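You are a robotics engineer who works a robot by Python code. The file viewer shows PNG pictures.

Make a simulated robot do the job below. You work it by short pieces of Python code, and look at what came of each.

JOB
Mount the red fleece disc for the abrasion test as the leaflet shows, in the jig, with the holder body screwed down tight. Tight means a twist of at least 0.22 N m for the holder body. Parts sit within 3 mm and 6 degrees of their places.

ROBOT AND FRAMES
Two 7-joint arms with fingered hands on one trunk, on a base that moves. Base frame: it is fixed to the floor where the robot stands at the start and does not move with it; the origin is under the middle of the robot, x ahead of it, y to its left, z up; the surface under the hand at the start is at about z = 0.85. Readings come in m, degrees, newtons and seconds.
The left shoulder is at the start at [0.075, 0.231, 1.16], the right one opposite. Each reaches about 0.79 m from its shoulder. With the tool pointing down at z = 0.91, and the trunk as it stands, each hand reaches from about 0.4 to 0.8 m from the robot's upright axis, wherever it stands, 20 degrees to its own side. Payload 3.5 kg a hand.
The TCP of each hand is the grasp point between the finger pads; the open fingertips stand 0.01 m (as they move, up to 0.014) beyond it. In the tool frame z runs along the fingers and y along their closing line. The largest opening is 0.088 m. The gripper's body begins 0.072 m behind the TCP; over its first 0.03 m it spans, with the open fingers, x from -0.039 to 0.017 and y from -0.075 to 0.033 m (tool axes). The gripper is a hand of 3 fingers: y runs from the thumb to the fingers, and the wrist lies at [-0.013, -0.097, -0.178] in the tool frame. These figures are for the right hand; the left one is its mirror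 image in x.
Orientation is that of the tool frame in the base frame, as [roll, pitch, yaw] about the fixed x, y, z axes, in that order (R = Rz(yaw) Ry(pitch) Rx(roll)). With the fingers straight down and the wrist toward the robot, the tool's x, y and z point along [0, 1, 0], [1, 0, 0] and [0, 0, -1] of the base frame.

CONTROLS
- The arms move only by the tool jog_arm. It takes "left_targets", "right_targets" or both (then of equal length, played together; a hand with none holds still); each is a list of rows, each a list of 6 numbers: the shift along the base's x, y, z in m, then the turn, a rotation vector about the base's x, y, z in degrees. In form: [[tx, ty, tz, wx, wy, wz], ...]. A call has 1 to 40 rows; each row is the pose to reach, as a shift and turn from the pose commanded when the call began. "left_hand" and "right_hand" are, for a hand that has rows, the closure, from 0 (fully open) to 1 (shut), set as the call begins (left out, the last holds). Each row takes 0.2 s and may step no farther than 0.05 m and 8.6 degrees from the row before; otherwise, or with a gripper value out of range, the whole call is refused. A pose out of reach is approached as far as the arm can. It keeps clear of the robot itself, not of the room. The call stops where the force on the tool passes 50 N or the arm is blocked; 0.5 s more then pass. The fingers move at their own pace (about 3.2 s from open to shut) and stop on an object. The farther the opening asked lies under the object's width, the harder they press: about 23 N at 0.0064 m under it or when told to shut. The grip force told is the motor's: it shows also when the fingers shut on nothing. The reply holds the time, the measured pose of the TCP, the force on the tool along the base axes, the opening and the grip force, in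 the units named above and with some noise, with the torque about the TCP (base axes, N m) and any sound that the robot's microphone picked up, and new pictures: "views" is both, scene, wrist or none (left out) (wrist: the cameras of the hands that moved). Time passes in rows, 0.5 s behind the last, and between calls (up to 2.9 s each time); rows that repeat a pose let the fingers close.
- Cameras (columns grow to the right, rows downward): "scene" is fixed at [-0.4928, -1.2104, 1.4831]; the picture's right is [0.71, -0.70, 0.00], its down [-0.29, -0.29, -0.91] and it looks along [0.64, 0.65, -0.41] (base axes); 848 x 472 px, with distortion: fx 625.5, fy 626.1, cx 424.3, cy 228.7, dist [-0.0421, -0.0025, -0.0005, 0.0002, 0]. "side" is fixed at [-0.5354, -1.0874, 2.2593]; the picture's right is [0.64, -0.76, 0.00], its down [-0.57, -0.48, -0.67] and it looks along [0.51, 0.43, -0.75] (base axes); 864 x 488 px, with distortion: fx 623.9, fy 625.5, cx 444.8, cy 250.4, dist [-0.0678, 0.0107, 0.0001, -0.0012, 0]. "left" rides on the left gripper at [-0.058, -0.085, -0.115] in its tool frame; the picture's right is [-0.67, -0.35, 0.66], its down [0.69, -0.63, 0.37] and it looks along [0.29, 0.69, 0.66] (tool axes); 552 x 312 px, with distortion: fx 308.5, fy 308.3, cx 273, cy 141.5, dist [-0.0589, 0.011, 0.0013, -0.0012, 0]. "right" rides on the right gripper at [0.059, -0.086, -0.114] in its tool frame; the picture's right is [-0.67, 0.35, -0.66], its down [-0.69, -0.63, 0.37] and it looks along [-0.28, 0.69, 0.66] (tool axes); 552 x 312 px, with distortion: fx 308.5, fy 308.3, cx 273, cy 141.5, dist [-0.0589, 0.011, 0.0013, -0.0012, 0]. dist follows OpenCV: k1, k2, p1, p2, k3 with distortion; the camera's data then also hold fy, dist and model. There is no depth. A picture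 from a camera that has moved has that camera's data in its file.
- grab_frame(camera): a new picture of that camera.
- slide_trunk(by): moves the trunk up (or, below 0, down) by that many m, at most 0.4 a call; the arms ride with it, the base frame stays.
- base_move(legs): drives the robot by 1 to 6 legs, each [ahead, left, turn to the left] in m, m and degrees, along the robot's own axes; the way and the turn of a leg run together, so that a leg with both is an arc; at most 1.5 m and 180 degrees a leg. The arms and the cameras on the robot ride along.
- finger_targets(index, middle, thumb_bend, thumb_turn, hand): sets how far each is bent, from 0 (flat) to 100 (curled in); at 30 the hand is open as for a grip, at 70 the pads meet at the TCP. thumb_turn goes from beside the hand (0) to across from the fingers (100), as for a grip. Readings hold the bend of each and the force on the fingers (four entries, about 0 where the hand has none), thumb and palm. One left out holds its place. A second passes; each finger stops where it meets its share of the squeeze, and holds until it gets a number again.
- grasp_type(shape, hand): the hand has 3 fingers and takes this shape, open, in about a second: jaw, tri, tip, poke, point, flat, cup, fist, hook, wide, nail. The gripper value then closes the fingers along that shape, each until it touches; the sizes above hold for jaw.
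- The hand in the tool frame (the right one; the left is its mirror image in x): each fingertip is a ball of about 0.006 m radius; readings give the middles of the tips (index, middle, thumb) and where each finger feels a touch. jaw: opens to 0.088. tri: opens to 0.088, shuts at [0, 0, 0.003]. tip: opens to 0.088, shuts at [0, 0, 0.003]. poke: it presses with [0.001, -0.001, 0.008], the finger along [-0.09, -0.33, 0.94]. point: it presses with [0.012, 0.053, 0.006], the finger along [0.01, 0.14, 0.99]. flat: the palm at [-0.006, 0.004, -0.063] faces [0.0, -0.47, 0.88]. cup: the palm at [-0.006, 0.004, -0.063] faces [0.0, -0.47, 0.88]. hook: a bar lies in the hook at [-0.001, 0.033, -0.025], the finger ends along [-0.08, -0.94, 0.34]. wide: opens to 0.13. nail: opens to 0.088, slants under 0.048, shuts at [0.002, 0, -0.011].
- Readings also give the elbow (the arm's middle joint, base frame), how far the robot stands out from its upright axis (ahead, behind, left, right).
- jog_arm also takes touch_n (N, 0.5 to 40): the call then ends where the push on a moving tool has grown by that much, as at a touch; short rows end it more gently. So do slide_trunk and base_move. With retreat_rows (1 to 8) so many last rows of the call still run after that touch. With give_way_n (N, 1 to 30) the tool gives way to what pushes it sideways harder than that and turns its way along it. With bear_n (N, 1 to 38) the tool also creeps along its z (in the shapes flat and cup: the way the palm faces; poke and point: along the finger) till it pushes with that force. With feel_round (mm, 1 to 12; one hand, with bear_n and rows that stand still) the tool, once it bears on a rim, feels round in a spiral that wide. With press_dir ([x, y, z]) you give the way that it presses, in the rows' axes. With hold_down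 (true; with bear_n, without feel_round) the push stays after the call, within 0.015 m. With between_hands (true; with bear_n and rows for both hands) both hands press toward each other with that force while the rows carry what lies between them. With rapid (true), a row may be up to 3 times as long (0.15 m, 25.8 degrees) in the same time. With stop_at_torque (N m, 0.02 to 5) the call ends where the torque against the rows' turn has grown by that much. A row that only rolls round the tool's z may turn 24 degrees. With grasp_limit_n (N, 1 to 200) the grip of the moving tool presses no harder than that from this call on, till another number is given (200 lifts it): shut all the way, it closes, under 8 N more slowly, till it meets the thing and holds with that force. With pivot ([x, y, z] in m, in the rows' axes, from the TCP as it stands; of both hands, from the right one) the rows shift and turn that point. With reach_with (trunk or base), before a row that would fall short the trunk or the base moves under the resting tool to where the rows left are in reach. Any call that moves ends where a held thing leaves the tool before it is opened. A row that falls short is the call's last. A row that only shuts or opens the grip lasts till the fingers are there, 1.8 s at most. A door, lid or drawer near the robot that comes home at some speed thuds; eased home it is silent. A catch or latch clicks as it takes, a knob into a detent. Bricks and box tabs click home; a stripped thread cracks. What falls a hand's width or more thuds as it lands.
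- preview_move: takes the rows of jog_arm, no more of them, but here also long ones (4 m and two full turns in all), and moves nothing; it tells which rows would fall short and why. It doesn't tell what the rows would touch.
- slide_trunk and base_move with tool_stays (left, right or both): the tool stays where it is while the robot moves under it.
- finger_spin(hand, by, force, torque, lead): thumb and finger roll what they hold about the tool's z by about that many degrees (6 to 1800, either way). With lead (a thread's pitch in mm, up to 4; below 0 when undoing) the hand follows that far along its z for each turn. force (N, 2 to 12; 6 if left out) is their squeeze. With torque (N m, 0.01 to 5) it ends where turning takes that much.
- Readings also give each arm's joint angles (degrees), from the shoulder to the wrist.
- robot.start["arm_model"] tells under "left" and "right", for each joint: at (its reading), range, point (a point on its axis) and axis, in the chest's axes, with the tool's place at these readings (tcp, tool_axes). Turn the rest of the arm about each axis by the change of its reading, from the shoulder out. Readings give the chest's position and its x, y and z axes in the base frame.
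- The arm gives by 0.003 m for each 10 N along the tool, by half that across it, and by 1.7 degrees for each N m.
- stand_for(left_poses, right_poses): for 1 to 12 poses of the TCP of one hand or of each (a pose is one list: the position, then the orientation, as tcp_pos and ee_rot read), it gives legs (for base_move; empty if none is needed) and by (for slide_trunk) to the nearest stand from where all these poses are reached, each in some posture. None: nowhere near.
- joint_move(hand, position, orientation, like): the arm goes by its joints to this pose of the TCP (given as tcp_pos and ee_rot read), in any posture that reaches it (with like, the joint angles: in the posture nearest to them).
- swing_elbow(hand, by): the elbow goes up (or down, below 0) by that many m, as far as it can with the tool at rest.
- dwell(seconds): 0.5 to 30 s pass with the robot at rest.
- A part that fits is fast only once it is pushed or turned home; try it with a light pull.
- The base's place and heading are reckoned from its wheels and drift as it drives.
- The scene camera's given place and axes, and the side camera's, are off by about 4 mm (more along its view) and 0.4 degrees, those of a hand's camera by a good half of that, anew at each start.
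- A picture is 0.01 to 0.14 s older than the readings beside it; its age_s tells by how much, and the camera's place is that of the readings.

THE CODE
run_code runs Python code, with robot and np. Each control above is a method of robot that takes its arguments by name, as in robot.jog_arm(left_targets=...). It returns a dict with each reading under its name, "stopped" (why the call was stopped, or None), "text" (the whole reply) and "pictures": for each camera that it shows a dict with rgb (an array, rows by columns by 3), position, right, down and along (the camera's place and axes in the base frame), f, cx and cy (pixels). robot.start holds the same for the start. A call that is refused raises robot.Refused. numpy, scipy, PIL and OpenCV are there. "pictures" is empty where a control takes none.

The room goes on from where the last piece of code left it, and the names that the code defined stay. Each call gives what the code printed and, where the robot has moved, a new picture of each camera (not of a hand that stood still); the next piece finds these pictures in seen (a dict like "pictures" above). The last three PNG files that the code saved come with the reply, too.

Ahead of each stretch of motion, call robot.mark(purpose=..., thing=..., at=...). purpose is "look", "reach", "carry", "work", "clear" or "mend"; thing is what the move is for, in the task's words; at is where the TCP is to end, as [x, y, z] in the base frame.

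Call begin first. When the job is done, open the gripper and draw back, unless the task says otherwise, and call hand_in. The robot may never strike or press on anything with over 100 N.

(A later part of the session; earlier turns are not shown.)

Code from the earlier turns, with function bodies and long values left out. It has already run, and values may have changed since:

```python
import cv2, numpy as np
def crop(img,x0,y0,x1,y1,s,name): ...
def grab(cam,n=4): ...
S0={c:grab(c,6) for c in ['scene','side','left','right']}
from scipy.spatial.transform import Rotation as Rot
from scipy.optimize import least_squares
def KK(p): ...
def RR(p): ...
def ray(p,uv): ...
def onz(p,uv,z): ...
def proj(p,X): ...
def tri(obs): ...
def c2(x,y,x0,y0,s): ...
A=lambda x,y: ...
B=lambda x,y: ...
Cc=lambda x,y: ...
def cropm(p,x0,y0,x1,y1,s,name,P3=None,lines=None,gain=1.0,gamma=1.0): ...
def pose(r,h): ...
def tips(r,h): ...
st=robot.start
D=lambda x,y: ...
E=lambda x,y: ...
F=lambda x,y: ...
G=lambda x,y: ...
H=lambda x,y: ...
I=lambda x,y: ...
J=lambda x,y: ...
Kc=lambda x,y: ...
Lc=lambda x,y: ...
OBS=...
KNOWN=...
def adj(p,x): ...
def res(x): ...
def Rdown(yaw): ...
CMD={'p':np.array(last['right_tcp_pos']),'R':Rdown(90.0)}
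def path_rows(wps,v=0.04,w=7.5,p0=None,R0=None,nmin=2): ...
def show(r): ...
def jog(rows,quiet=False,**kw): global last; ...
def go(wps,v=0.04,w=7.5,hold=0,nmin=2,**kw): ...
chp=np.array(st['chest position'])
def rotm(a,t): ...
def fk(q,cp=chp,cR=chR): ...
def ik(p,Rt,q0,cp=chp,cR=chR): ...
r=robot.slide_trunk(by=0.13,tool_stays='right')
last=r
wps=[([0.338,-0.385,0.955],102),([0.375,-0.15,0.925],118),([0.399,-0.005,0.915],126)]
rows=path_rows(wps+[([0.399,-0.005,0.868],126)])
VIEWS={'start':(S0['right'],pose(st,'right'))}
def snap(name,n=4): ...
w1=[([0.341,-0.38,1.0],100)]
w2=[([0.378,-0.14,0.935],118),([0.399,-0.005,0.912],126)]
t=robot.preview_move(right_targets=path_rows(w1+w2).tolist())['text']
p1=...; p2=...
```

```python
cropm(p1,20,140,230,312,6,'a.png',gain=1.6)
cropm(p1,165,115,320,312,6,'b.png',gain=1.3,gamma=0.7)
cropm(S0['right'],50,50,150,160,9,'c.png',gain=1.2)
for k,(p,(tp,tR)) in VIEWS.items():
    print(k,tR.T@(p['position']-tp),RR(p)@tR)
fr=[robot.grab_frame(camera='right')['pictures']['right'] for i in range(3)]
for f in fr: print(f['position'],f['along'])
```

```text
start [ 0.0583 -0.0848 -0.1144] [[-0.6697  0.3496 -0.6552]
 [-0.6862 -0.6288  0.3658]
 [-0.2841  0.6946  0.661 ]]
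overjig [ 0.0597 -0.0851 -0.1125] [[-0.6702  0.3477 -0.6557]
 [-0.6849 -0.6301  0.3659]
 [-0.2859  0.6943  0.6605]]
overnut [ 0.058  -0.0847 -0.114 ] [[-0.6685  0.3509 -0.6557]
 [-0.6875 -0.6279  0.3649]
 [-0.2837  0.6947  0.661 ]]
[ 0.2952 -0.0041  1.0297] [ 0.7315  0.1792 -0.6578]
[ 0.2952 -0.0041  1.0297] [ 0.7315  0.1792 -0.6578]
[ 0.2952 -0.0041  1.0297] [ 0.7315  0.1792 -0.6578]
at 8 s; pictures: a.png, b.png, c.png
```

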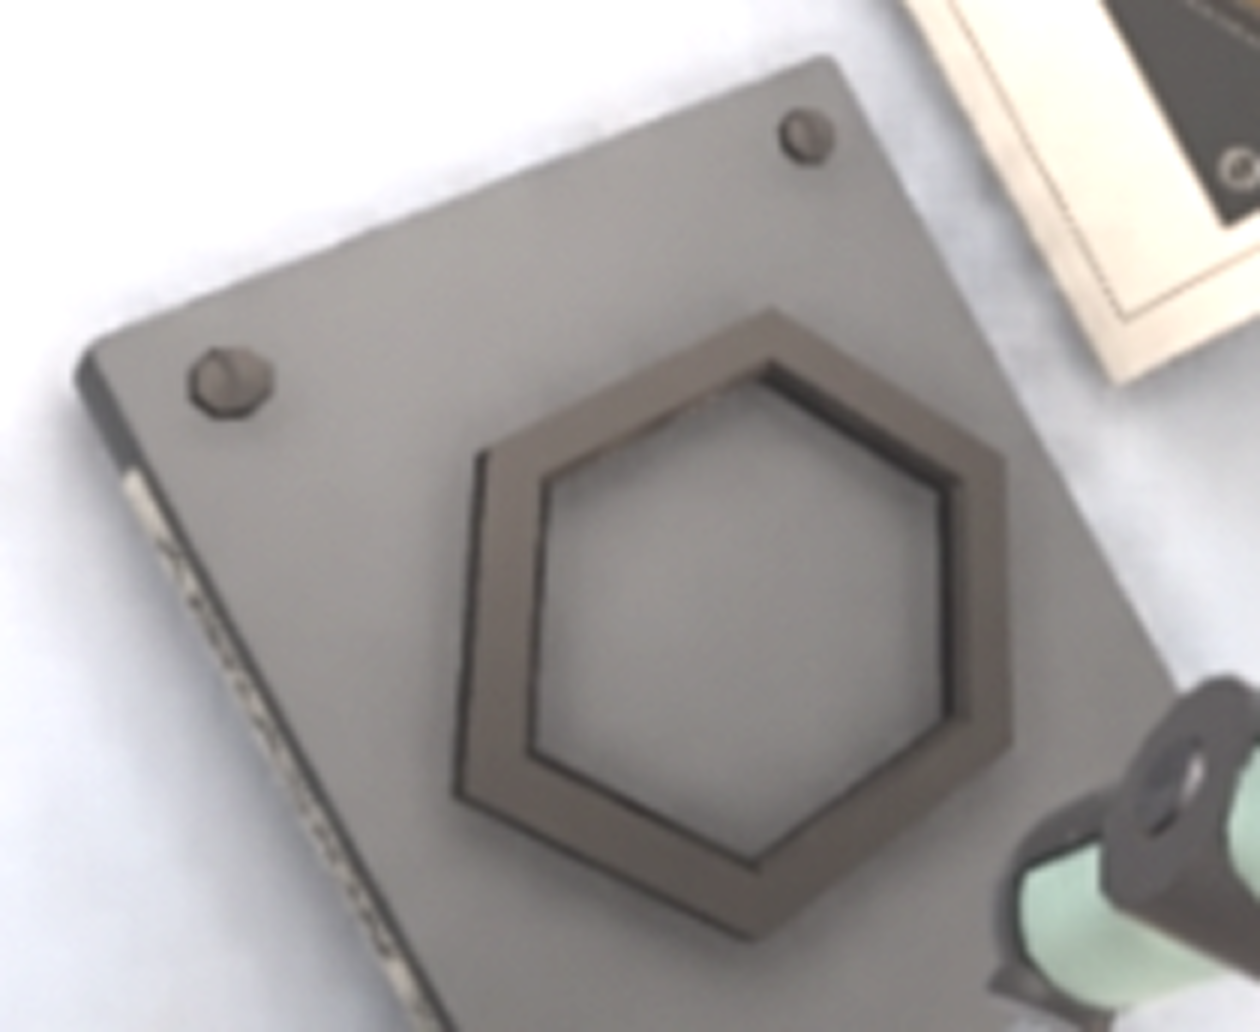

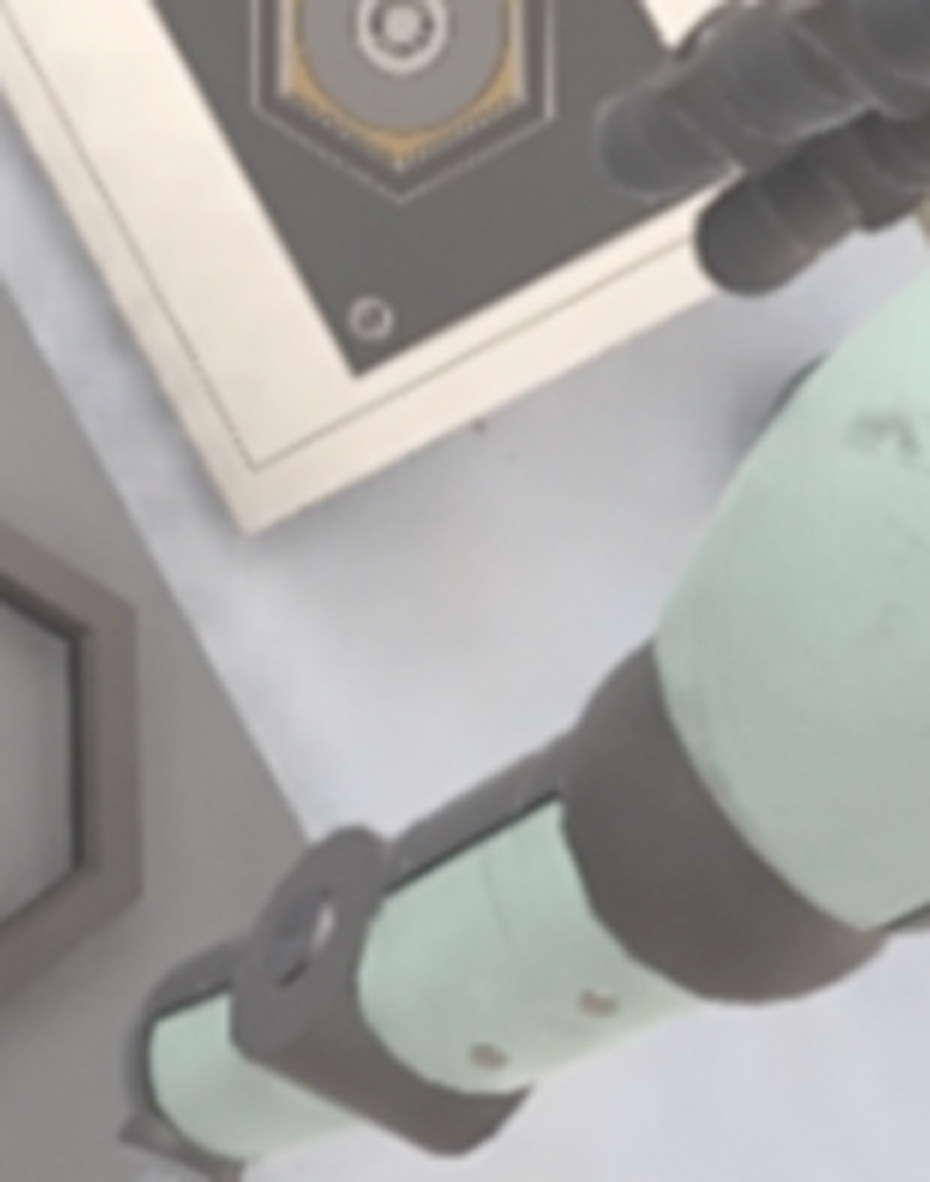

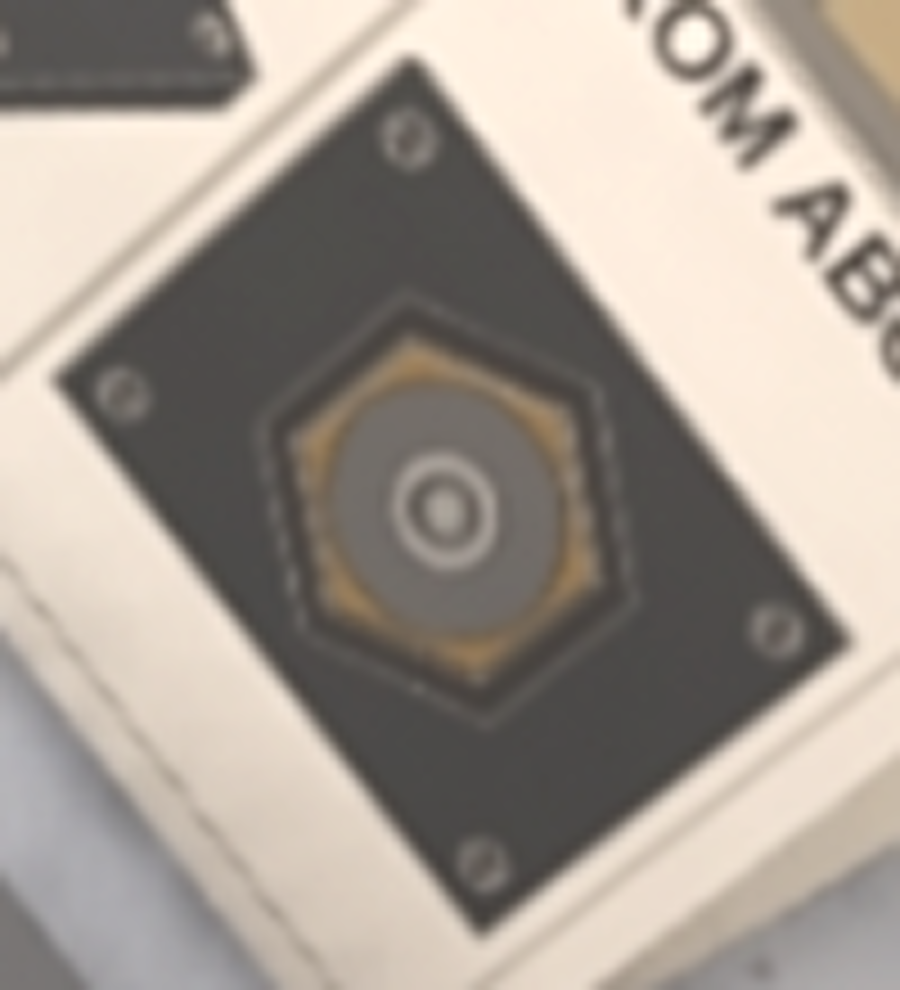

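```python
M1=lambda x,y:c2(x,y,20,140,6); M2=lambda x,y:c2(x,y,165,115,6); M3=lambda x,y:c2(x,y,50,50,9); M4=lambda x,y:c2(x,y,0,0,2); N1=lambda x,y:c2(x,y,100,100,5); Q1=lambda x,y:c2(x,y,150,80,4)
def mount():
    t=np.mean([tR.T@(p['position']-tp) for p,(tp,tR) in VIEWS.values()]+[np.array([0.059,-0.086,-0.114])]*4,0)
    M=np.mean([RR(p)@tR for p,(tp,tR) in VIEWS.values()],0); u,s,vt=np.linalg.svd(M)
    return t,u@vt
MT,MR=mount(); print(MT)
def tcp_of(p):
    R=RR(p).T@MR; return np.array(p['position'])-R@MT,R
def adjh(p,x):
    _,R=tcp_of(p); return adj(p,np.r_[R@x[:3],R@x[3:6]])
OB={k:[(('start' if c=='right' else c),uv) for c,uv in v] for k,v in OBS.items() if not k.startswith('nut') and not k.startswith('hex')}
OB['screwFL'].append(('overjig',M1(809,134))); OB['screwNL'].append(('overjig',M1(234,381)))
OB['leafBR'].append(('overjig',M2(245,536))); OB['leafTR'].append(('overjig',M4(1023,88))); OB['yel1x'].append(('overjig',M4(897,90)))
OB['fa_c']=[('start',M3(445,510)),('overjig',M2(402,23)),('scene',F(510,702))]
OB['fa_1']=[('start',M3(483,866)),('overjig',M2(371,318))]
OB['fa_2']=[('start',M3(410,138)),('overjig',M4(474,137))]
OB['fa_3']=[('start',M3(122,394)),('overjig',M4(378,196))]
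# hex observations: (view, uv, approx angle, top/bottom)
JO=[('start',H(240,341),47),('start',H(457,427),-13),('start',H(472,628),-73),('start',H(260,769),-133),('start',H(10,692),167),('start',H(8,466),107),
('overjig',M1(771,357),47),('overjig',M1(966,481),-13),('overjig',M1(966,718),-73),('overjig',M1(757,866),-133),('overjig',M1(535,746),167),('overjig',M1(549,479),107),
('scene',A(276,153),47),('side',B(243,181),47)]
NO=[('overnut',N1(543,378),66,0),('overnut',N1(710,527),6,0),('overnut',N1(333,452),126,0),('overnut',N1(297,722),186,0),('overnut',N1(484,870),246,0),
('overnut',N1(281,487),126,1),('overnut',N1(246,742),186,1),
('left',I(272,308),6,0),('left',I(593,264),-54,0),('left',I(859,555),-114,0),
('side',J(358,245),66,0),('side',J(490,250),6,0),('side',J(538,338),-54,0),('side',J(452,422),-114,0),('side',J(315,418),186,0),('side',J(272,330),126,0),
('scene',Kc(506,278),-54,0),('scene',Kc(408,326),-114,0),('scene',Kc(272,320),186,0)]
TO=[('overnut',N1(868,192),[0.0049,0.045,0.003]),('overnut',N1(950,275),[-0.0092,0.0443,0.0031]),('start',Q1(508,211),[0.0053,0.0487,0.0024]),('start',Q1(571,277),[-0.0089,0.0499,0.0031])]
names=list(OB)
def camset(x):
    cs={c:adj(S0[c],x[6*i:6*i+6]) for i,c in enumerate(['scene','side','left'])}
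    for k,(p,_) in VIEWS.items(): cs[k]=adjh(p,x[18:24])
    return cs
def hexpt(h,a,dz=0): t=np.radians(a+h[4]); return np.array([h[0]+h[3]*np.cos(t),h[1]+h[3]*np.sin(t),h[2]-dz])
def res2(x,wt=1.0):
    cs=camset(x); jg=x[24:29]; nt=x[29:35]; X=x[35:].reshape(-1,3); r=[]
    for i in range(4):
        s=1 if i<2 else 0.6
        r+=list(x[6*i:6*i+3]/(0.004*s))+list(x[6*i+3:6*i+6]/np.radians(0.3*s))
    for n,Xi in zip(names,X):
        for c,uv in OB[n]: r+=list((proj(cs[c],Xi)[0]-uv)/0.5)
    for c,uv,Xi in KNOWN: r+=list((proj(cs[c],Xi)[0]-uv)/0.8)
    for c,uv,a in JO: r+=list((proj(cs[c],hexpt(jg,a))[0]-uv)/0.5)
    for c,uv,a,b in NO: r+=list((proj(cs[c],hexpt(nt,a,b*nt[5]))[0]-uv)/0.5)
    for c,uv,t in TO:
        tp,tR=tcp_of(VIEWS[c][0]); r+=list(wt*(proj(cs[c],tp+tR@t)[0]-uv)/1.5)
    return np.array(r)
cs=camset(np.zeros(24)); X0=np.array([tri([(cs[c],uv) for c,uv in OB[n]])[0] for n in names])
x0=np.r_[np.zeros(24),[0.339,-0.378,0.872,0.0316,0],[0.399,-0.005,0.87,0.031,0,0.018],X0.ravel()]
for wt in (0,1):
    s2=least_squares(res2,x0,loss='soft_l1',args=(wt,),x_scale='jac'); x=s2.x
    print(wt,s2.cost,'handeye',x[18:21],np.degrees(x[21:24]),'\n jig',x[24:29],'nut',x[29:35])
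XX=dict(zip(names,x[35:].reshape(-1,3))); print(XX)
HE=x[18:24].copy(); CS=camset(x); JG=x[24:29].copy(); NT=x[29:35].copy()
tp,tR=tcp_of(p2); print(tp,Rot.from_matrix(tR).as_euler('xyz',degrees=True))
```

```text
[ 0.0589 -0.0855 -0.1138]
0 42.84677225574103 handeye [-0.0025  0.004  -0.0009] [ 0.0428 -0.0433  0.0026] 
 jig [ 0.3407 -0.3767  0.868   0.032  -0.1198] nut [ 0.4019 -0.0019  0.8647  0.0303 -0.5407  0.0152]
1 43.48829424278175 handeye [-0.0033  0.0033 -0.0014] [ 0.021  -0.0464  0.0133] 
 jig [ 0.3401 -0.3776  0.8689  0.0319 -0.1326] nut [ 0.4016 -0.0029  0.8655  0.0302 -0.5523  0.0151]
{'screwFL': array([ 0.39  , -0.3333,  0.8652]), 'screwFR': array([ 0.3653, -0.4391,  0.8664]), 'screwNR': array([ 0.289 , -0.4217,  0.8661]), 'screwNL': array([ 0.3134, -0.3158,  0.8652]), 'bodytop': array([ 0.5298, -0.4801,  0.8847]), 'pintop': array([ 0.3779, -0.5612,  0.8723]), 'leafBR': array([ 0.4113, -0.3956,  0.8508]), 'leafTR': array([ 0.5558, -0.4296,  1.115 ]), 'leafTL': array([ 0.65  , -0.0202,  1.1136]), 'leafBL': array([0.5028, 0.0115, 0.8526]), 'yel1x': array([ 0.5401, -0.4015,  1.0775]), 'blue': array([ 0.2646, -0.5238,  0.8704]), 'red': array([ 0.2462, -0.5812,  0.8704]), 'green': array([ 0.2342, -0.643 ,  0.8708]), 'yellow': array([ 0.216 , -0.7043,  0.871 ]), 'fa_c': array([ 0.4542, -0.3442,  0.9089]), 'fa_1': array([ 0.4325, -0.3783,  0.8846]), 'fa_2': array([ 0.4768, -0.3103,  0.932 ]), 'fa_3': array([ 0.449 , -0.3042,  0.8856])}
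[ 0.3993 -0.0012  0.9162] [179.7258  -0.0701 125.9014]
at 8 s; pictures: none, as the robot has not moved
```

```python
def sync():
    p=robot.grab_frame(camera='right')['pictures']['right']; tp,tR=tcp_of(p)
    CMD['p']=tp; CMD['R']=Rot.from_matrix(tR); print('   at',tp,CMD['R'].as_euler('xyz',degrees=True)); return tp
def cam(name): return adjh(VIEWS[name][0],HE)
def hexline(h,dz=0,a0=6): return np.array([hexpt(h,a0+60*i,dz) for i in range(7)])
def circ(c,r,n=48): t=np.linspace(0,2*np.pi,n+1); return np.array(c)+r*np.c_[np.cos(t),np.sin(t),0*t]
def tipsv(name): tp,tR=tcp_of(VIEWS[name][0]); return tp+np.array(last['right_fingertips'])@tR.T
sync()
robot.mark(purpose='reach',thing='brass holder nut',at=[0.4016,-0.0029,0.8652])
go([([0.4016,-0.0029,0.885],125.5),([0.4016,-0.0029,0.8652],125.5)],v=0.018,right_hand=0.25)
snap('atnut'); sync()
cropm(cam('atnut'),140,100,380,312,5,'a.png',tipsv('atnut'),[hexline(NT),hexline(NT,NT[5])])
```

```text
at [ 0.3993 -0.0012  0.9162] [179.7258  -0.0701 125.9014]
stopped: None
   time: 9.3
   right_tcp_pos: [0.402, -0.0021, 0.8718]
   right_ee_rot: [-178.6, 0.1, 126.0]
   right_wrist_force: [2.8, 2.8, 22.4]
   right_wrist_torque: [-0.52, 0.84, -0.03]
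   right_width: 0.0664
   right_finger_force: 0.0
   right_shape: jaw
   right_bend: [40.0, 40.0, 40.0, 99.0]
   right_finger forces: [0.0, 0.0, 0.0, 0.1, 22.0, 0.1]
   right_fingertips: [[0.0045, 0.0385, 0.0038], [-0.0096, 0.0395, 0.0037], [-0.0003, -0.0427, 0.0018]]
   right_touch: [-, -, [0.0014, -0.0463, 0.0088]]
   right_joint angles: [54.0, 33.0, -79.7, 104.0, 44.4, -67.9, 77.2]
   right_elbow: [0.2767, -0.3409, 1.1209]
   right joints allow a turn about the tool's z of: [90.0, -40.0]
   trunk travel left (down, up): [-0.343, 0.111]
   chest position: [-0.0186, 0.0025, 1.2685]
   cmd [ 0.4016 -0.0029  0.8652] [180.   -0.  125.5]
   at [ 0.4038 -0.0022  0.8736] [-178.7572    0.1569  125.7686]
at 9 s; pictures: scene, right, side, a.png
```

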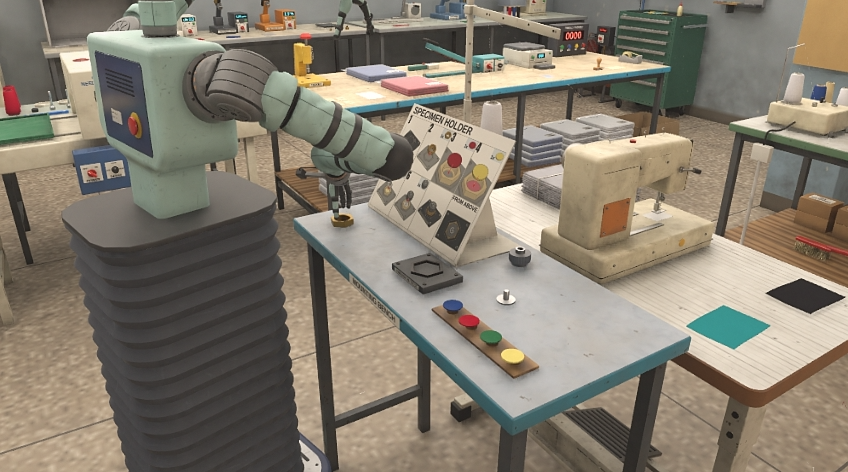

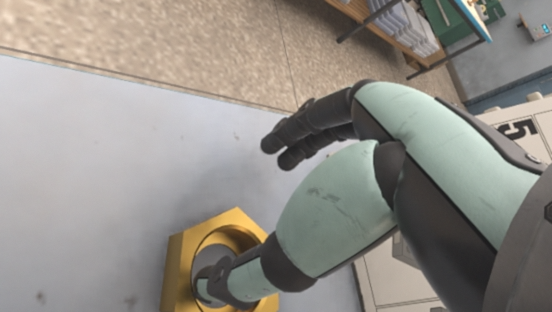

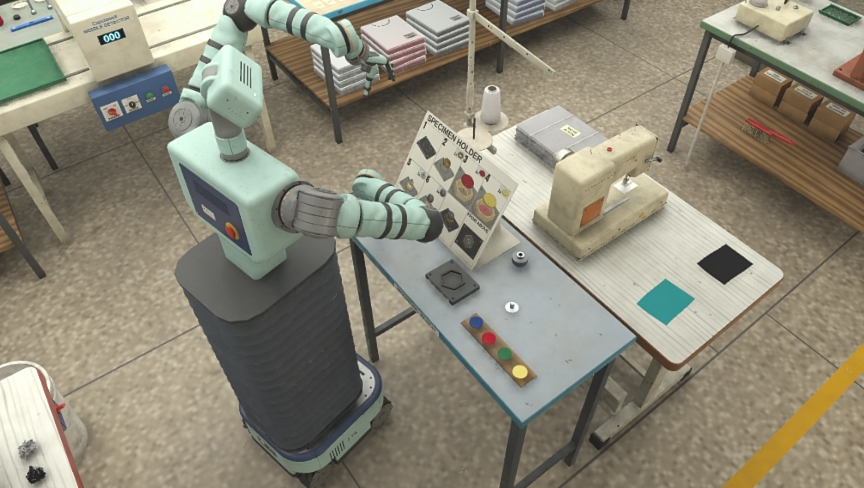

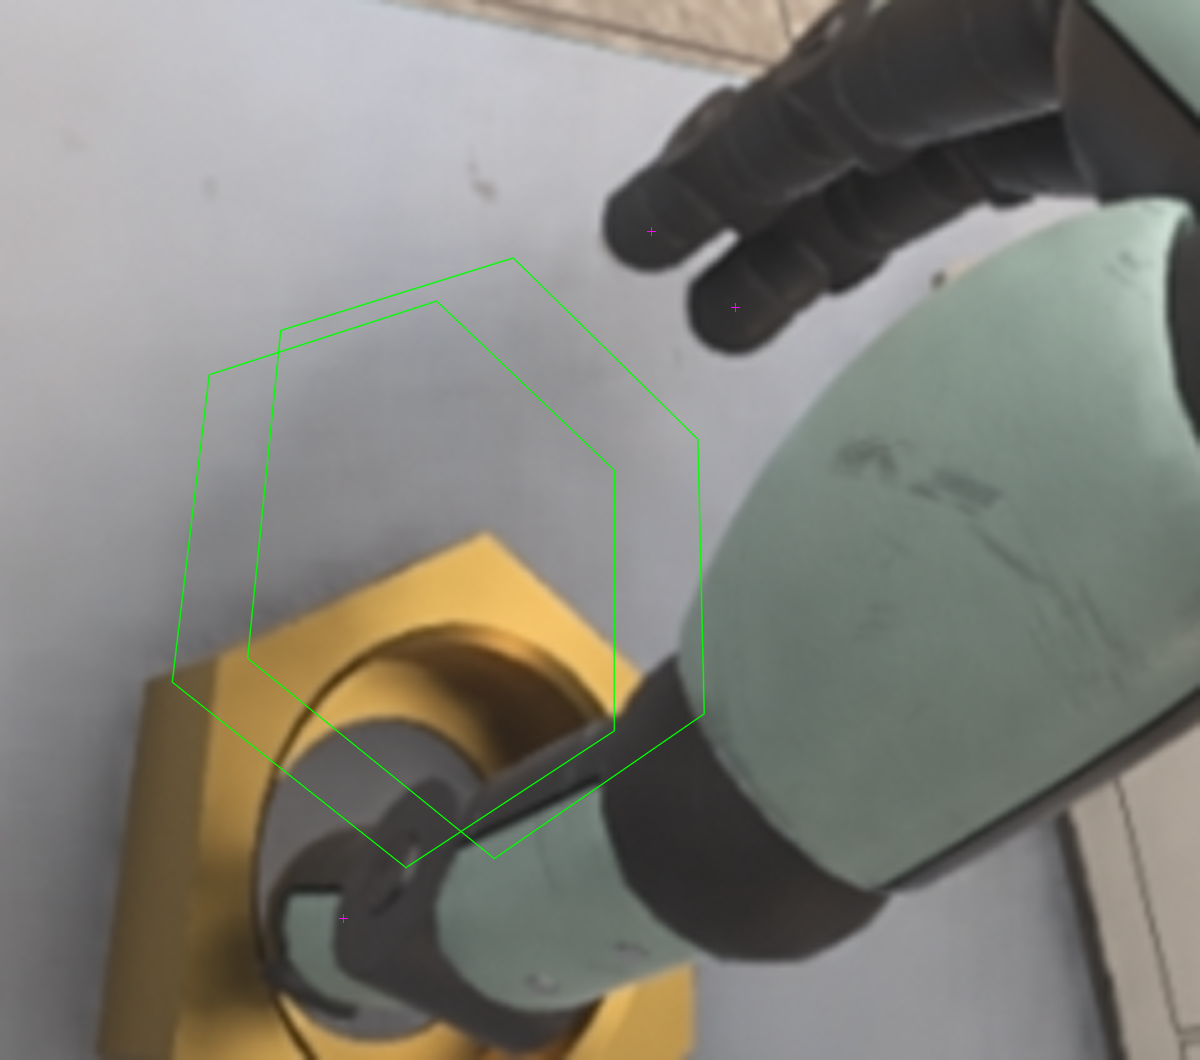

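```python
N2=lambda x,y:c2(x,y,140,100,5)
a=onz(cam('atnut'),[N2(487,531),N2(219,659),N2(694,1040)],NT[2]); print(a)
f=lambda x:np.concatenate([(hexpt([x[0],x[1],NT[2],NT[3],x[2]],an)-q)[:2] for an,q in zip([66,126,-54],a)])
s=least_squares(f,[0.38,-0.02,0]); print(s.x,s.fun)
nx,ny,na=s.x
CMD['p']=np.array([0.4016,-0.0029,0.8652]); CMD['R']=Rdown(125.5)
robot.mark(purpose='mend',thing='brass holder nut',at=[nx,ny,0.89])
go([([0.4016,-0.0029,0.886],125.5),([nx,ny,0.89],126+na)],v=0.015,right_hand=0.12)
snap('overnut2'); sync()
NT2=NT.copy(); NT2[[0,1,4]]=s.x
cropm(cam('overnut2'),120,100,360,312,5,'a.png',tipsv('overnut2'),[hexline(NT2),hexline(NT2,NT[5])])
```

```text
[[ 0.3998 -0.0022  0.8655]
 [ 0.3691 -0.0051  0.8655]
 [ 0.4043 -0.0547  0.8655]]
[ 0.3868 -0.0298 -0.7603] [-0.0003 -0.0002  0.0003 -0.     -0.0001  0.0002]
stopped: None
   time: 10.9
   right_tcp_pos: [0.3848, -0.0326, 0.8894]
   right_ee_rot: [-179.9, 0.4, 125.4]
   right_wrist_force: [-0.1, -0.6, 0.1]
   right_wrist_torque: [0.0, 0.0, -0.02]
   right_width: 0.0774
   right_finger_force: 0.1
   right_shape: jaw
   right_bend: [35.0, 35.0, 35.0, 98.0]
   right_finger forces: [0.0, 0.0, 0.0, 0.0, 0.0, 0.1]
   right_fingertips: [[0.0049, 0.0443, 0.0043], [-0.0094, 0.0454, 0.0031], [0.0001, -0.0452, 0.0023]]
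   right_joint angles: [51.7, 39.5, -78.4, 113.3, 43.0, -71.0, 79.7]
   right_elbow: [0.264, -0.3732, 1.1262]
   right joints allow a turn about the tool's z of: [90.0, -40.0]
   trunk travel left (down, up): [-0.343, 0.111]
   chest position: [-0.0169, 0.0001, 1.2687]
   cmd [ 0.3868 -0.0298  0.89  ] [180.       0.     125.2397]
   at [ 0.3864 -0.0321  0.8896] [-179.8851    0.3215  125.2419]
at 11 s; pictures: scene, right, side, a.png
```

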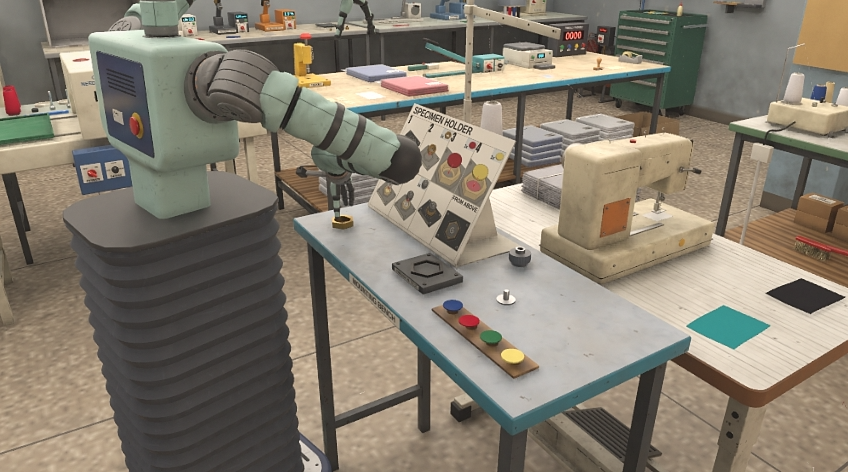

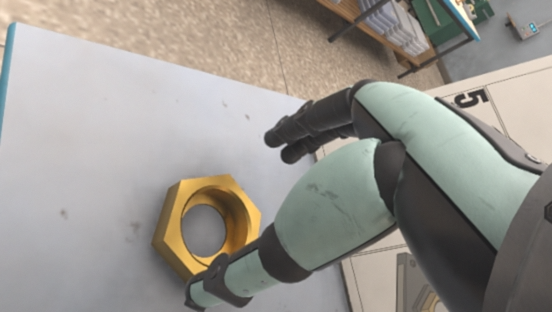

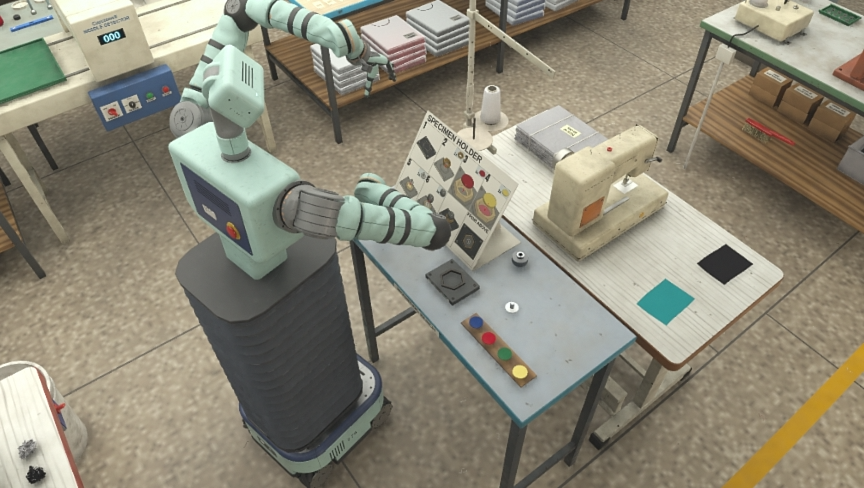

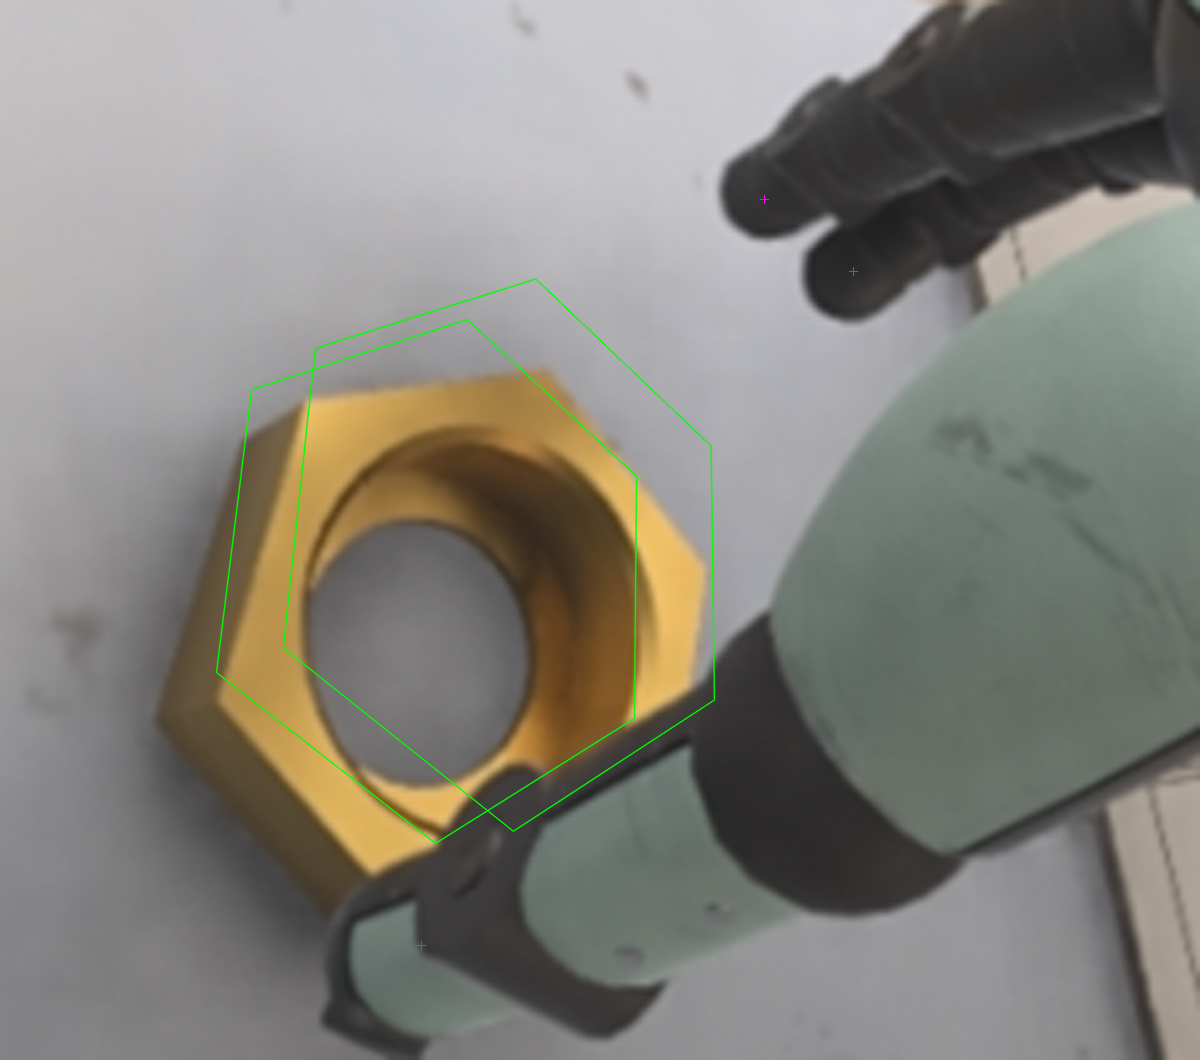

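```python
N3=lambda x,y:c2(x,y,120,100,5)
def fithex(c,obs,h0,free=(0,1,2,4)):
    free=list(free)
    def f(x):
        h=h0.copy(); h[free]=x
        return np.concatenate([proj(c,hexpt(h,a,b))[0]-uv for uv,a,b in obs])
    s=least_squares(f,h0[free],x_scale='jac'); h=h0.copy(); h[free]=s.x
    return h,np.sqrt(np.mean(s.fun**2))
obs=[(N3(550,368),66,0),(N3(705,570),6,0),(N3(306,401),126,0),(N3(217,700),186,0),(N3(372,876),246,0),(N3(156,722),186,0.015),(N3(243,440),126,0.015)]
print(fithex(cam('overnut2'),obs,NT2))
NT2,e=fithex(cam('overnut2'),obs,NT2,(0,1,4)); print(NT2,e)
now=grab('right',3); d=np.abs(now['rgb'].astype(float)-VIEWS['overnut2'][0]['rgb'])[170:280,150:262].mean(); print('change',d)
if d<4:
    robot.mark(purpose='reach',thing='brass holder nut',at=[NT2[0],NT2[1],0.8652])
    go([([NT2[0],NT2[1],0.880],126+NT2[4]),([NT2[0],NT2[1],0.8652],126+NT2[4])],v=0.006,w=5,touch_n=3)
    snap('atnut2'); sync()
    cropm(cam('atnut2'),140,100,380,312,5,'a.png',tipsv('atnut2'),[hexline(NT2),hexline(NT2,NT[5])])
```

```text
(array([  0.3833,  -0.0367,   0.8572,   0.0302, -12.8579,   0.0151]), np.float64(3.444457933510757))
[  0.3789  -0.0368   0.8655   0.0302 -12.8966   0.0151] 3.9825155511825083
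change 3.9223214285714287
stopped: None
   time: 12.8
   right_tcp_pos: [0.3771, -0.0381, 0.865]
   right_ee_rot: [180.0, -0.1, 113.3]
   right_wrist_force: [0.2, 0.2, -0.1]
   right_wrist_torque: [0.0, 0.02, 0.01]
   right_width: 0.0774
   right_finger_force: 0.1
   right_shape: jaw
   right_bend: [35.0, 35.0, 35.0, 98.0]
   right_finger forces: [0.0, 0.1, 0.0, 0.0, 0.0, 0.0]
   right_fingertips: [[0.0049, 0.0443, 0.0043], [-0.0094, 0.0454, 0.0031], [0.0001, -0.0452, 0.0023]]
   right_joint angles: [46.1, 36.1, -77.7, 112.0, 37.5, -80.1, 93.4]
   right_elbow: [0.2467, -0.364, 1.0951]
   right joints allow a turn about the tool's z of: [80.0, -60.0]
   trunk travel left (down, up): [-0.343, 0.111]
   chest position: [-0.0169, 0.0003, 1.2685]
   cmd [ 0.3789 -0.0368  0.8652] [180.       0.     113.1034]
   at [ 0.3789 -0.0358  0.8644] [179.9693  -0.1764 113.2609]
at 13 s; pictures: scene, right, side, a.png
```

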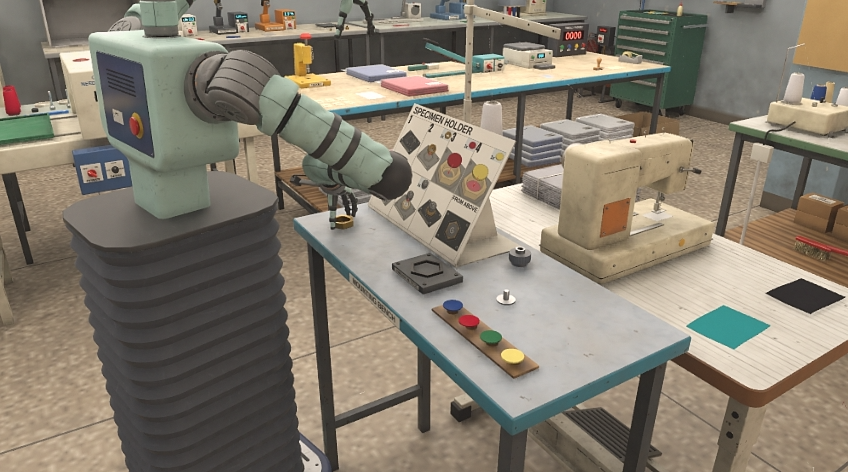

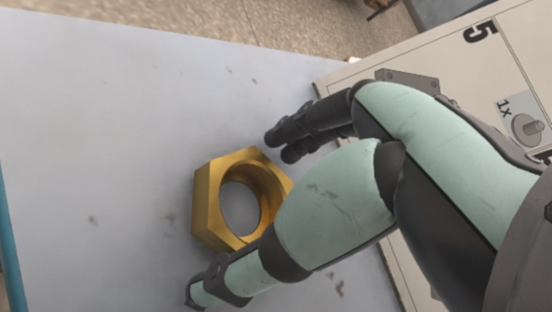

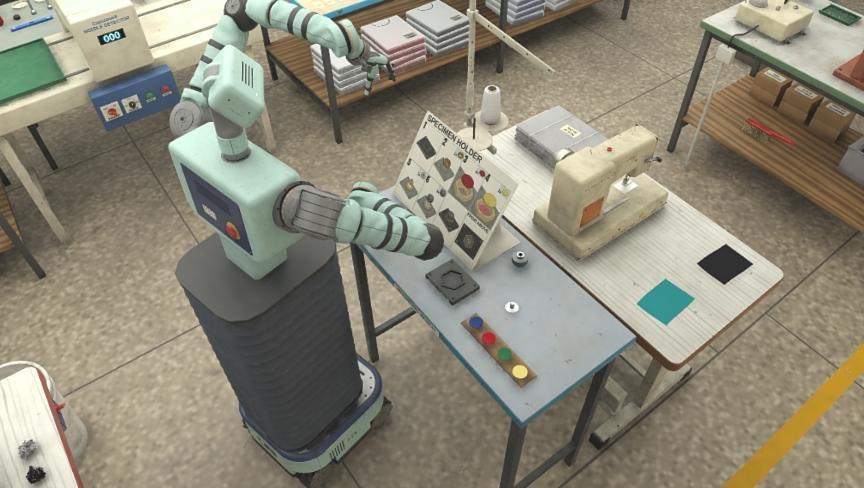

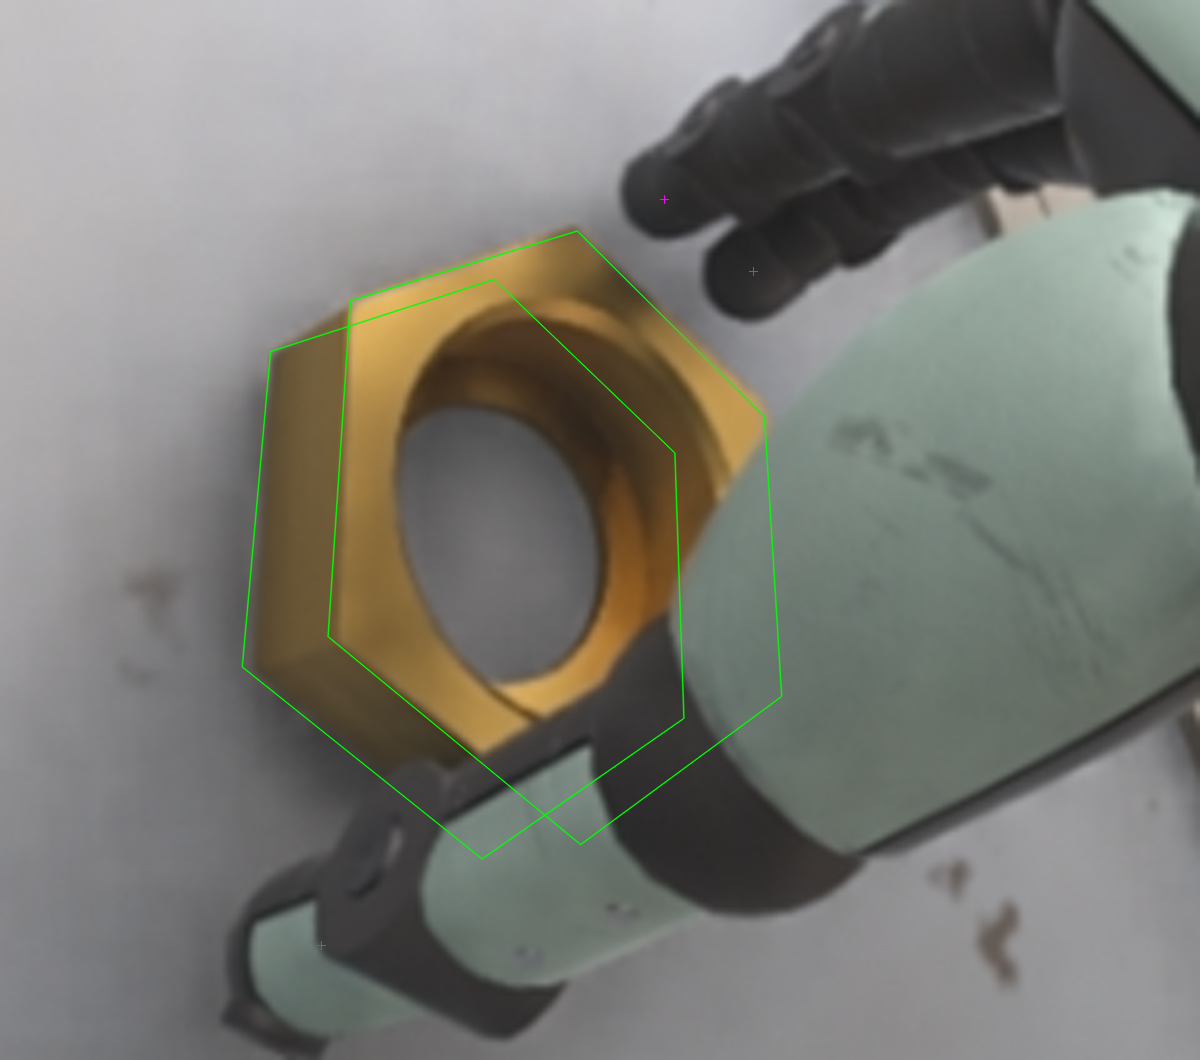

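```python
sync()
robot.mark(purpose='reach',thing='brass holder nut',at=[0.3789,-0.0362,0.8652])
jog([[0,-0.0004,0.0008,0,0,0]]*6,right_hand=1.0,grasp_limit_n=15)
snap('gripnut'); sync()
cropm(cam('gripnut'),140,100,380,312,5,'a.png',tipsv('gripnut'),[hexline(NT2),hexline(NT2,NT[5])])
```

```text
at [ 0.3789 -0.0358  0.8644] [179.9693  -0.1764 113.2609]
stopped: None
   time: 15.6
   right_tcp_pos: [0.3776, -0.0378, 0.8653]
   right_ee_rot: [180.0, -0.1, 113.3]
   right_wrist_force: [-0.2, -0.7, -1.2]
   right_mean force: [-0.23, 0.0, -0.07]
   right_wrist_torque: [-0.01, 0.02, 0.02]
   right_width: 0.0447
   right_finger_force: 15.5
   right_shape: jaw
   right_bend: [50.0, 49.0, 51.0, 100.0]
   right_finger forces: [9.1, 6.0, 0.1, 0.1, 14.8, 0.0]
   right_fingertips: [[0.0048, 0.027, 0.0023], [-0.0103, 0.0291, 0.0032], [0.0, -0.0301, 0.0014]]
   right_touch: [[0.0049, 0.0252, 0.0034], [-0.0103, 0.0252, 0.0028], [0.0003, -0.0265, 0.0021]]
   right_joint angles: [46.2, 36.1, -77.7, 112.0, 37.5, -80.1, 93.4]
   right_elbow: [0.2467, -0.364, 1.0951]
   right joints allow a turn about the tool's z of: [80.0, -60.0]
   trunk travel left (down, up): [-0.343, 0.111]
   chest position: [-0.0167, 0.0003, 1.2685]
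   cmd [ 0.3789 -0.0362  0.8652] [179.9693  -0.1764 113.2609]
   at [ 0.3794 -0.0354  0.8647] [179.9287  -0.1748 113.2912]
at 16 s; pictures: scene, right, side, a.png
```

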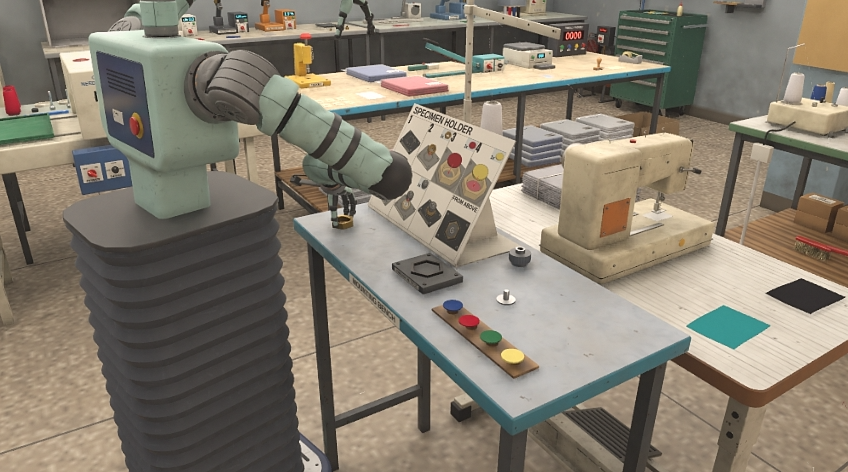

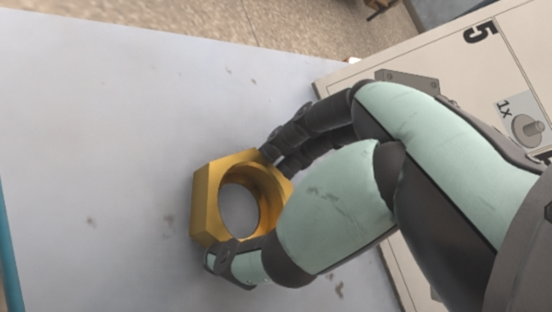

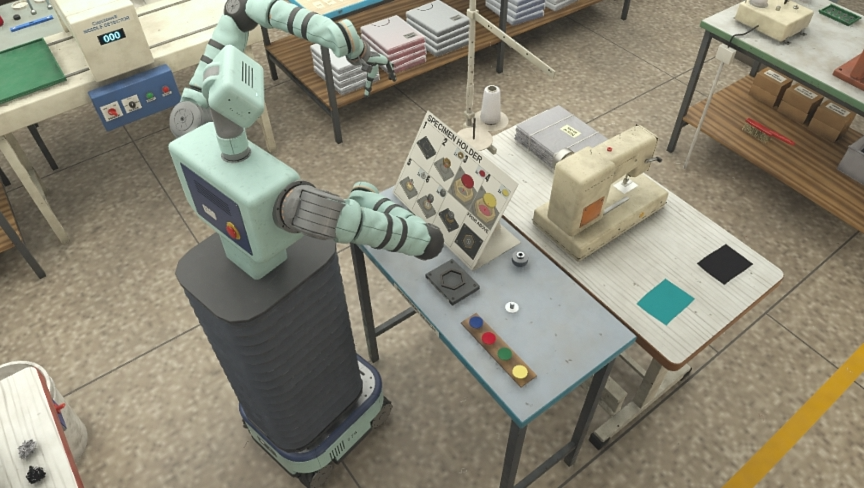

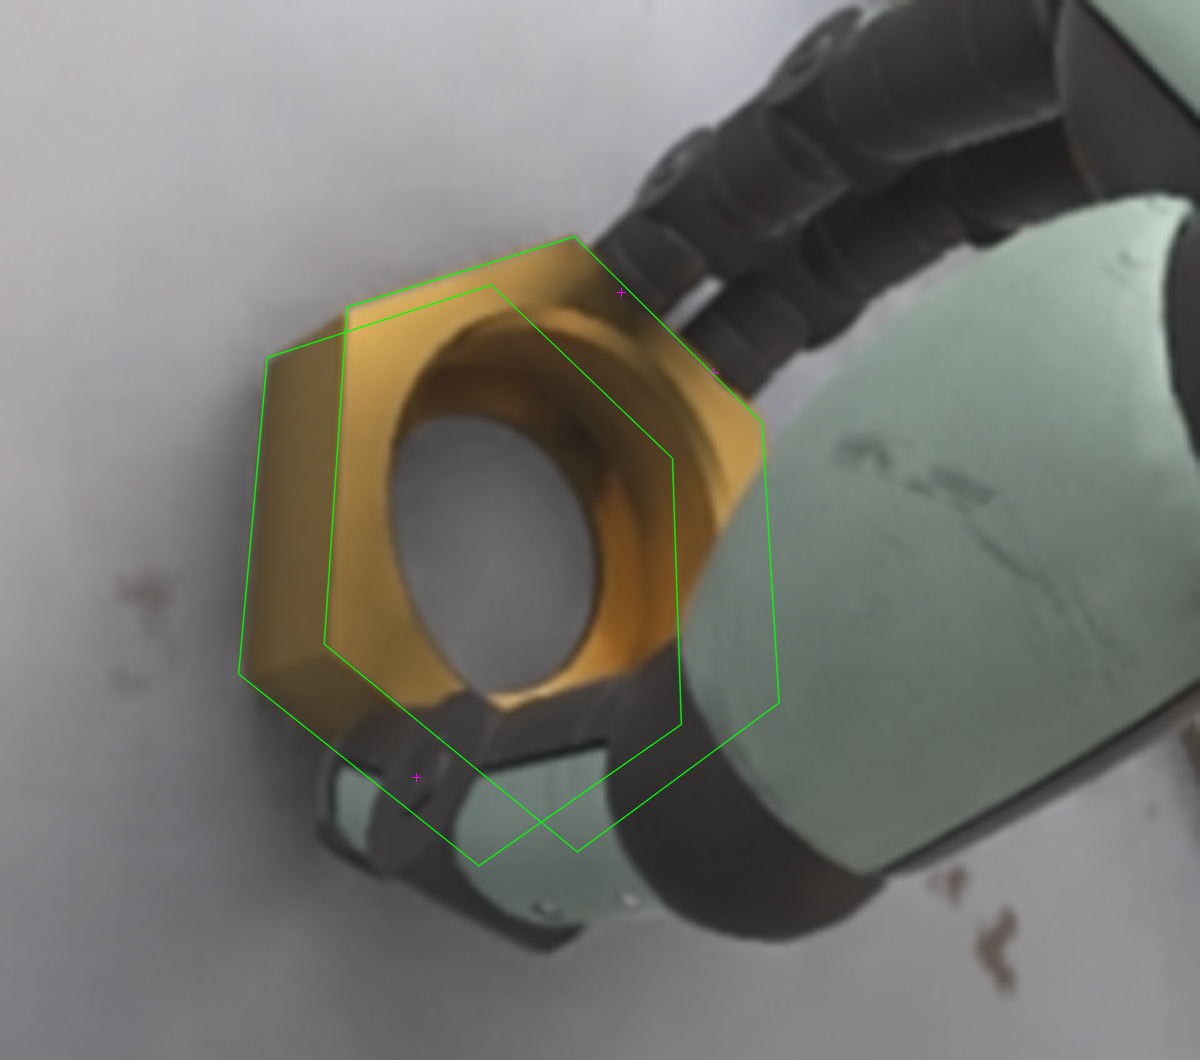

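```python
tp=sync(); off=Rot.from_euler('z',-6.2,degrees=True).apply(tp-NT2[:3]); print(off)
tgt=np.array([JG[0]+off[0],JG[1]+off[1],0.897])
wps=[([tp[0],tp[1]-0.002,0.895],113),([0.356,-0.22,0.925],110),([tgt[0],tgt[1]+0.004,0.912],107.1),(tgt,107.1)]
t=robot.preview_move(right_targets=path_rows(wps,v=0.032).tolist())['text']; print(t)
if 'every row' in t:
    robot.mark(purpose='carry',thing='brass holder nut',at=[tgt[0],tgt[1],0.879])
    go(wps,v=0.032)
    snap('nutoverjig'); sync()
    cropm(cam('nutoverjig'),110,100,350,312,5,'a.png',tipsv('nutoverjig'),[hexline(JG,0,47)],gain=1.3)
```

```text
at [ 0.3794 -0.0354  0.8647] [179.9287  -0.1748 113.2912]
[ 0.0007  0.0014 -0.0008]
every row is in reach
right fingertips at the last pose, as now bent (base frame): [[0.365, -0.365, 0.895], [0.37, -0.379, 0.895], [0.311, -0.387, 0.896]]
stopped: None
   time: 18.8
   right_tcp_pos: [0.3414, -0.3781, 0.8976]
   right_ee_rot: [-179.9, -0.1, 106.9]
   right_wrist_force: [1.2, 0.0, -1.6]
   right_wrist_torque: [-0.01, 0.0, -0.01]
   right_width: 0.0442
   right_finger_force: 15.1
   right_shape: jaw
   right_bend: [50.0, 49.0, 52.0, 100.0]
   right_finger forces: [9.0, 5.9, 0.1, 0.0, 14.7, 0.1]
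   right_fingertips: [[0.0048, 0.027, 0.0023], [-0.0103, 0.0291, 0.0032], [0.0, -0.0301, 0.0014]]
   right_touch: [[0.005, 0.0251, 0.0028], [-0.0102, 0.025, 0.0027], [-0.0002, -0.027, 0.0025]]
   right_joint angles: [26.6, 94.1, -69.7, 120.5, 25.4, -24.2, 73.7]
   right_elbow: [0.0839, -0.5401, 1.2771]
   right joints allow a turn about the tool's z of: [90.0, -10.0]
   trunk travel left (down, up): [-0.343, 0.111]
   chest position: [-0.0158, -0.0019, 1.2682]
   cmd [ 0.3408 -0.3762  0.897 ] [180.    0.  107.1]
   at [ 0.3403 -0.3765  0.8977] [-179.9415   -0.152   106.8732]
at 19 s; pictures: scene, right, side, a.png
```

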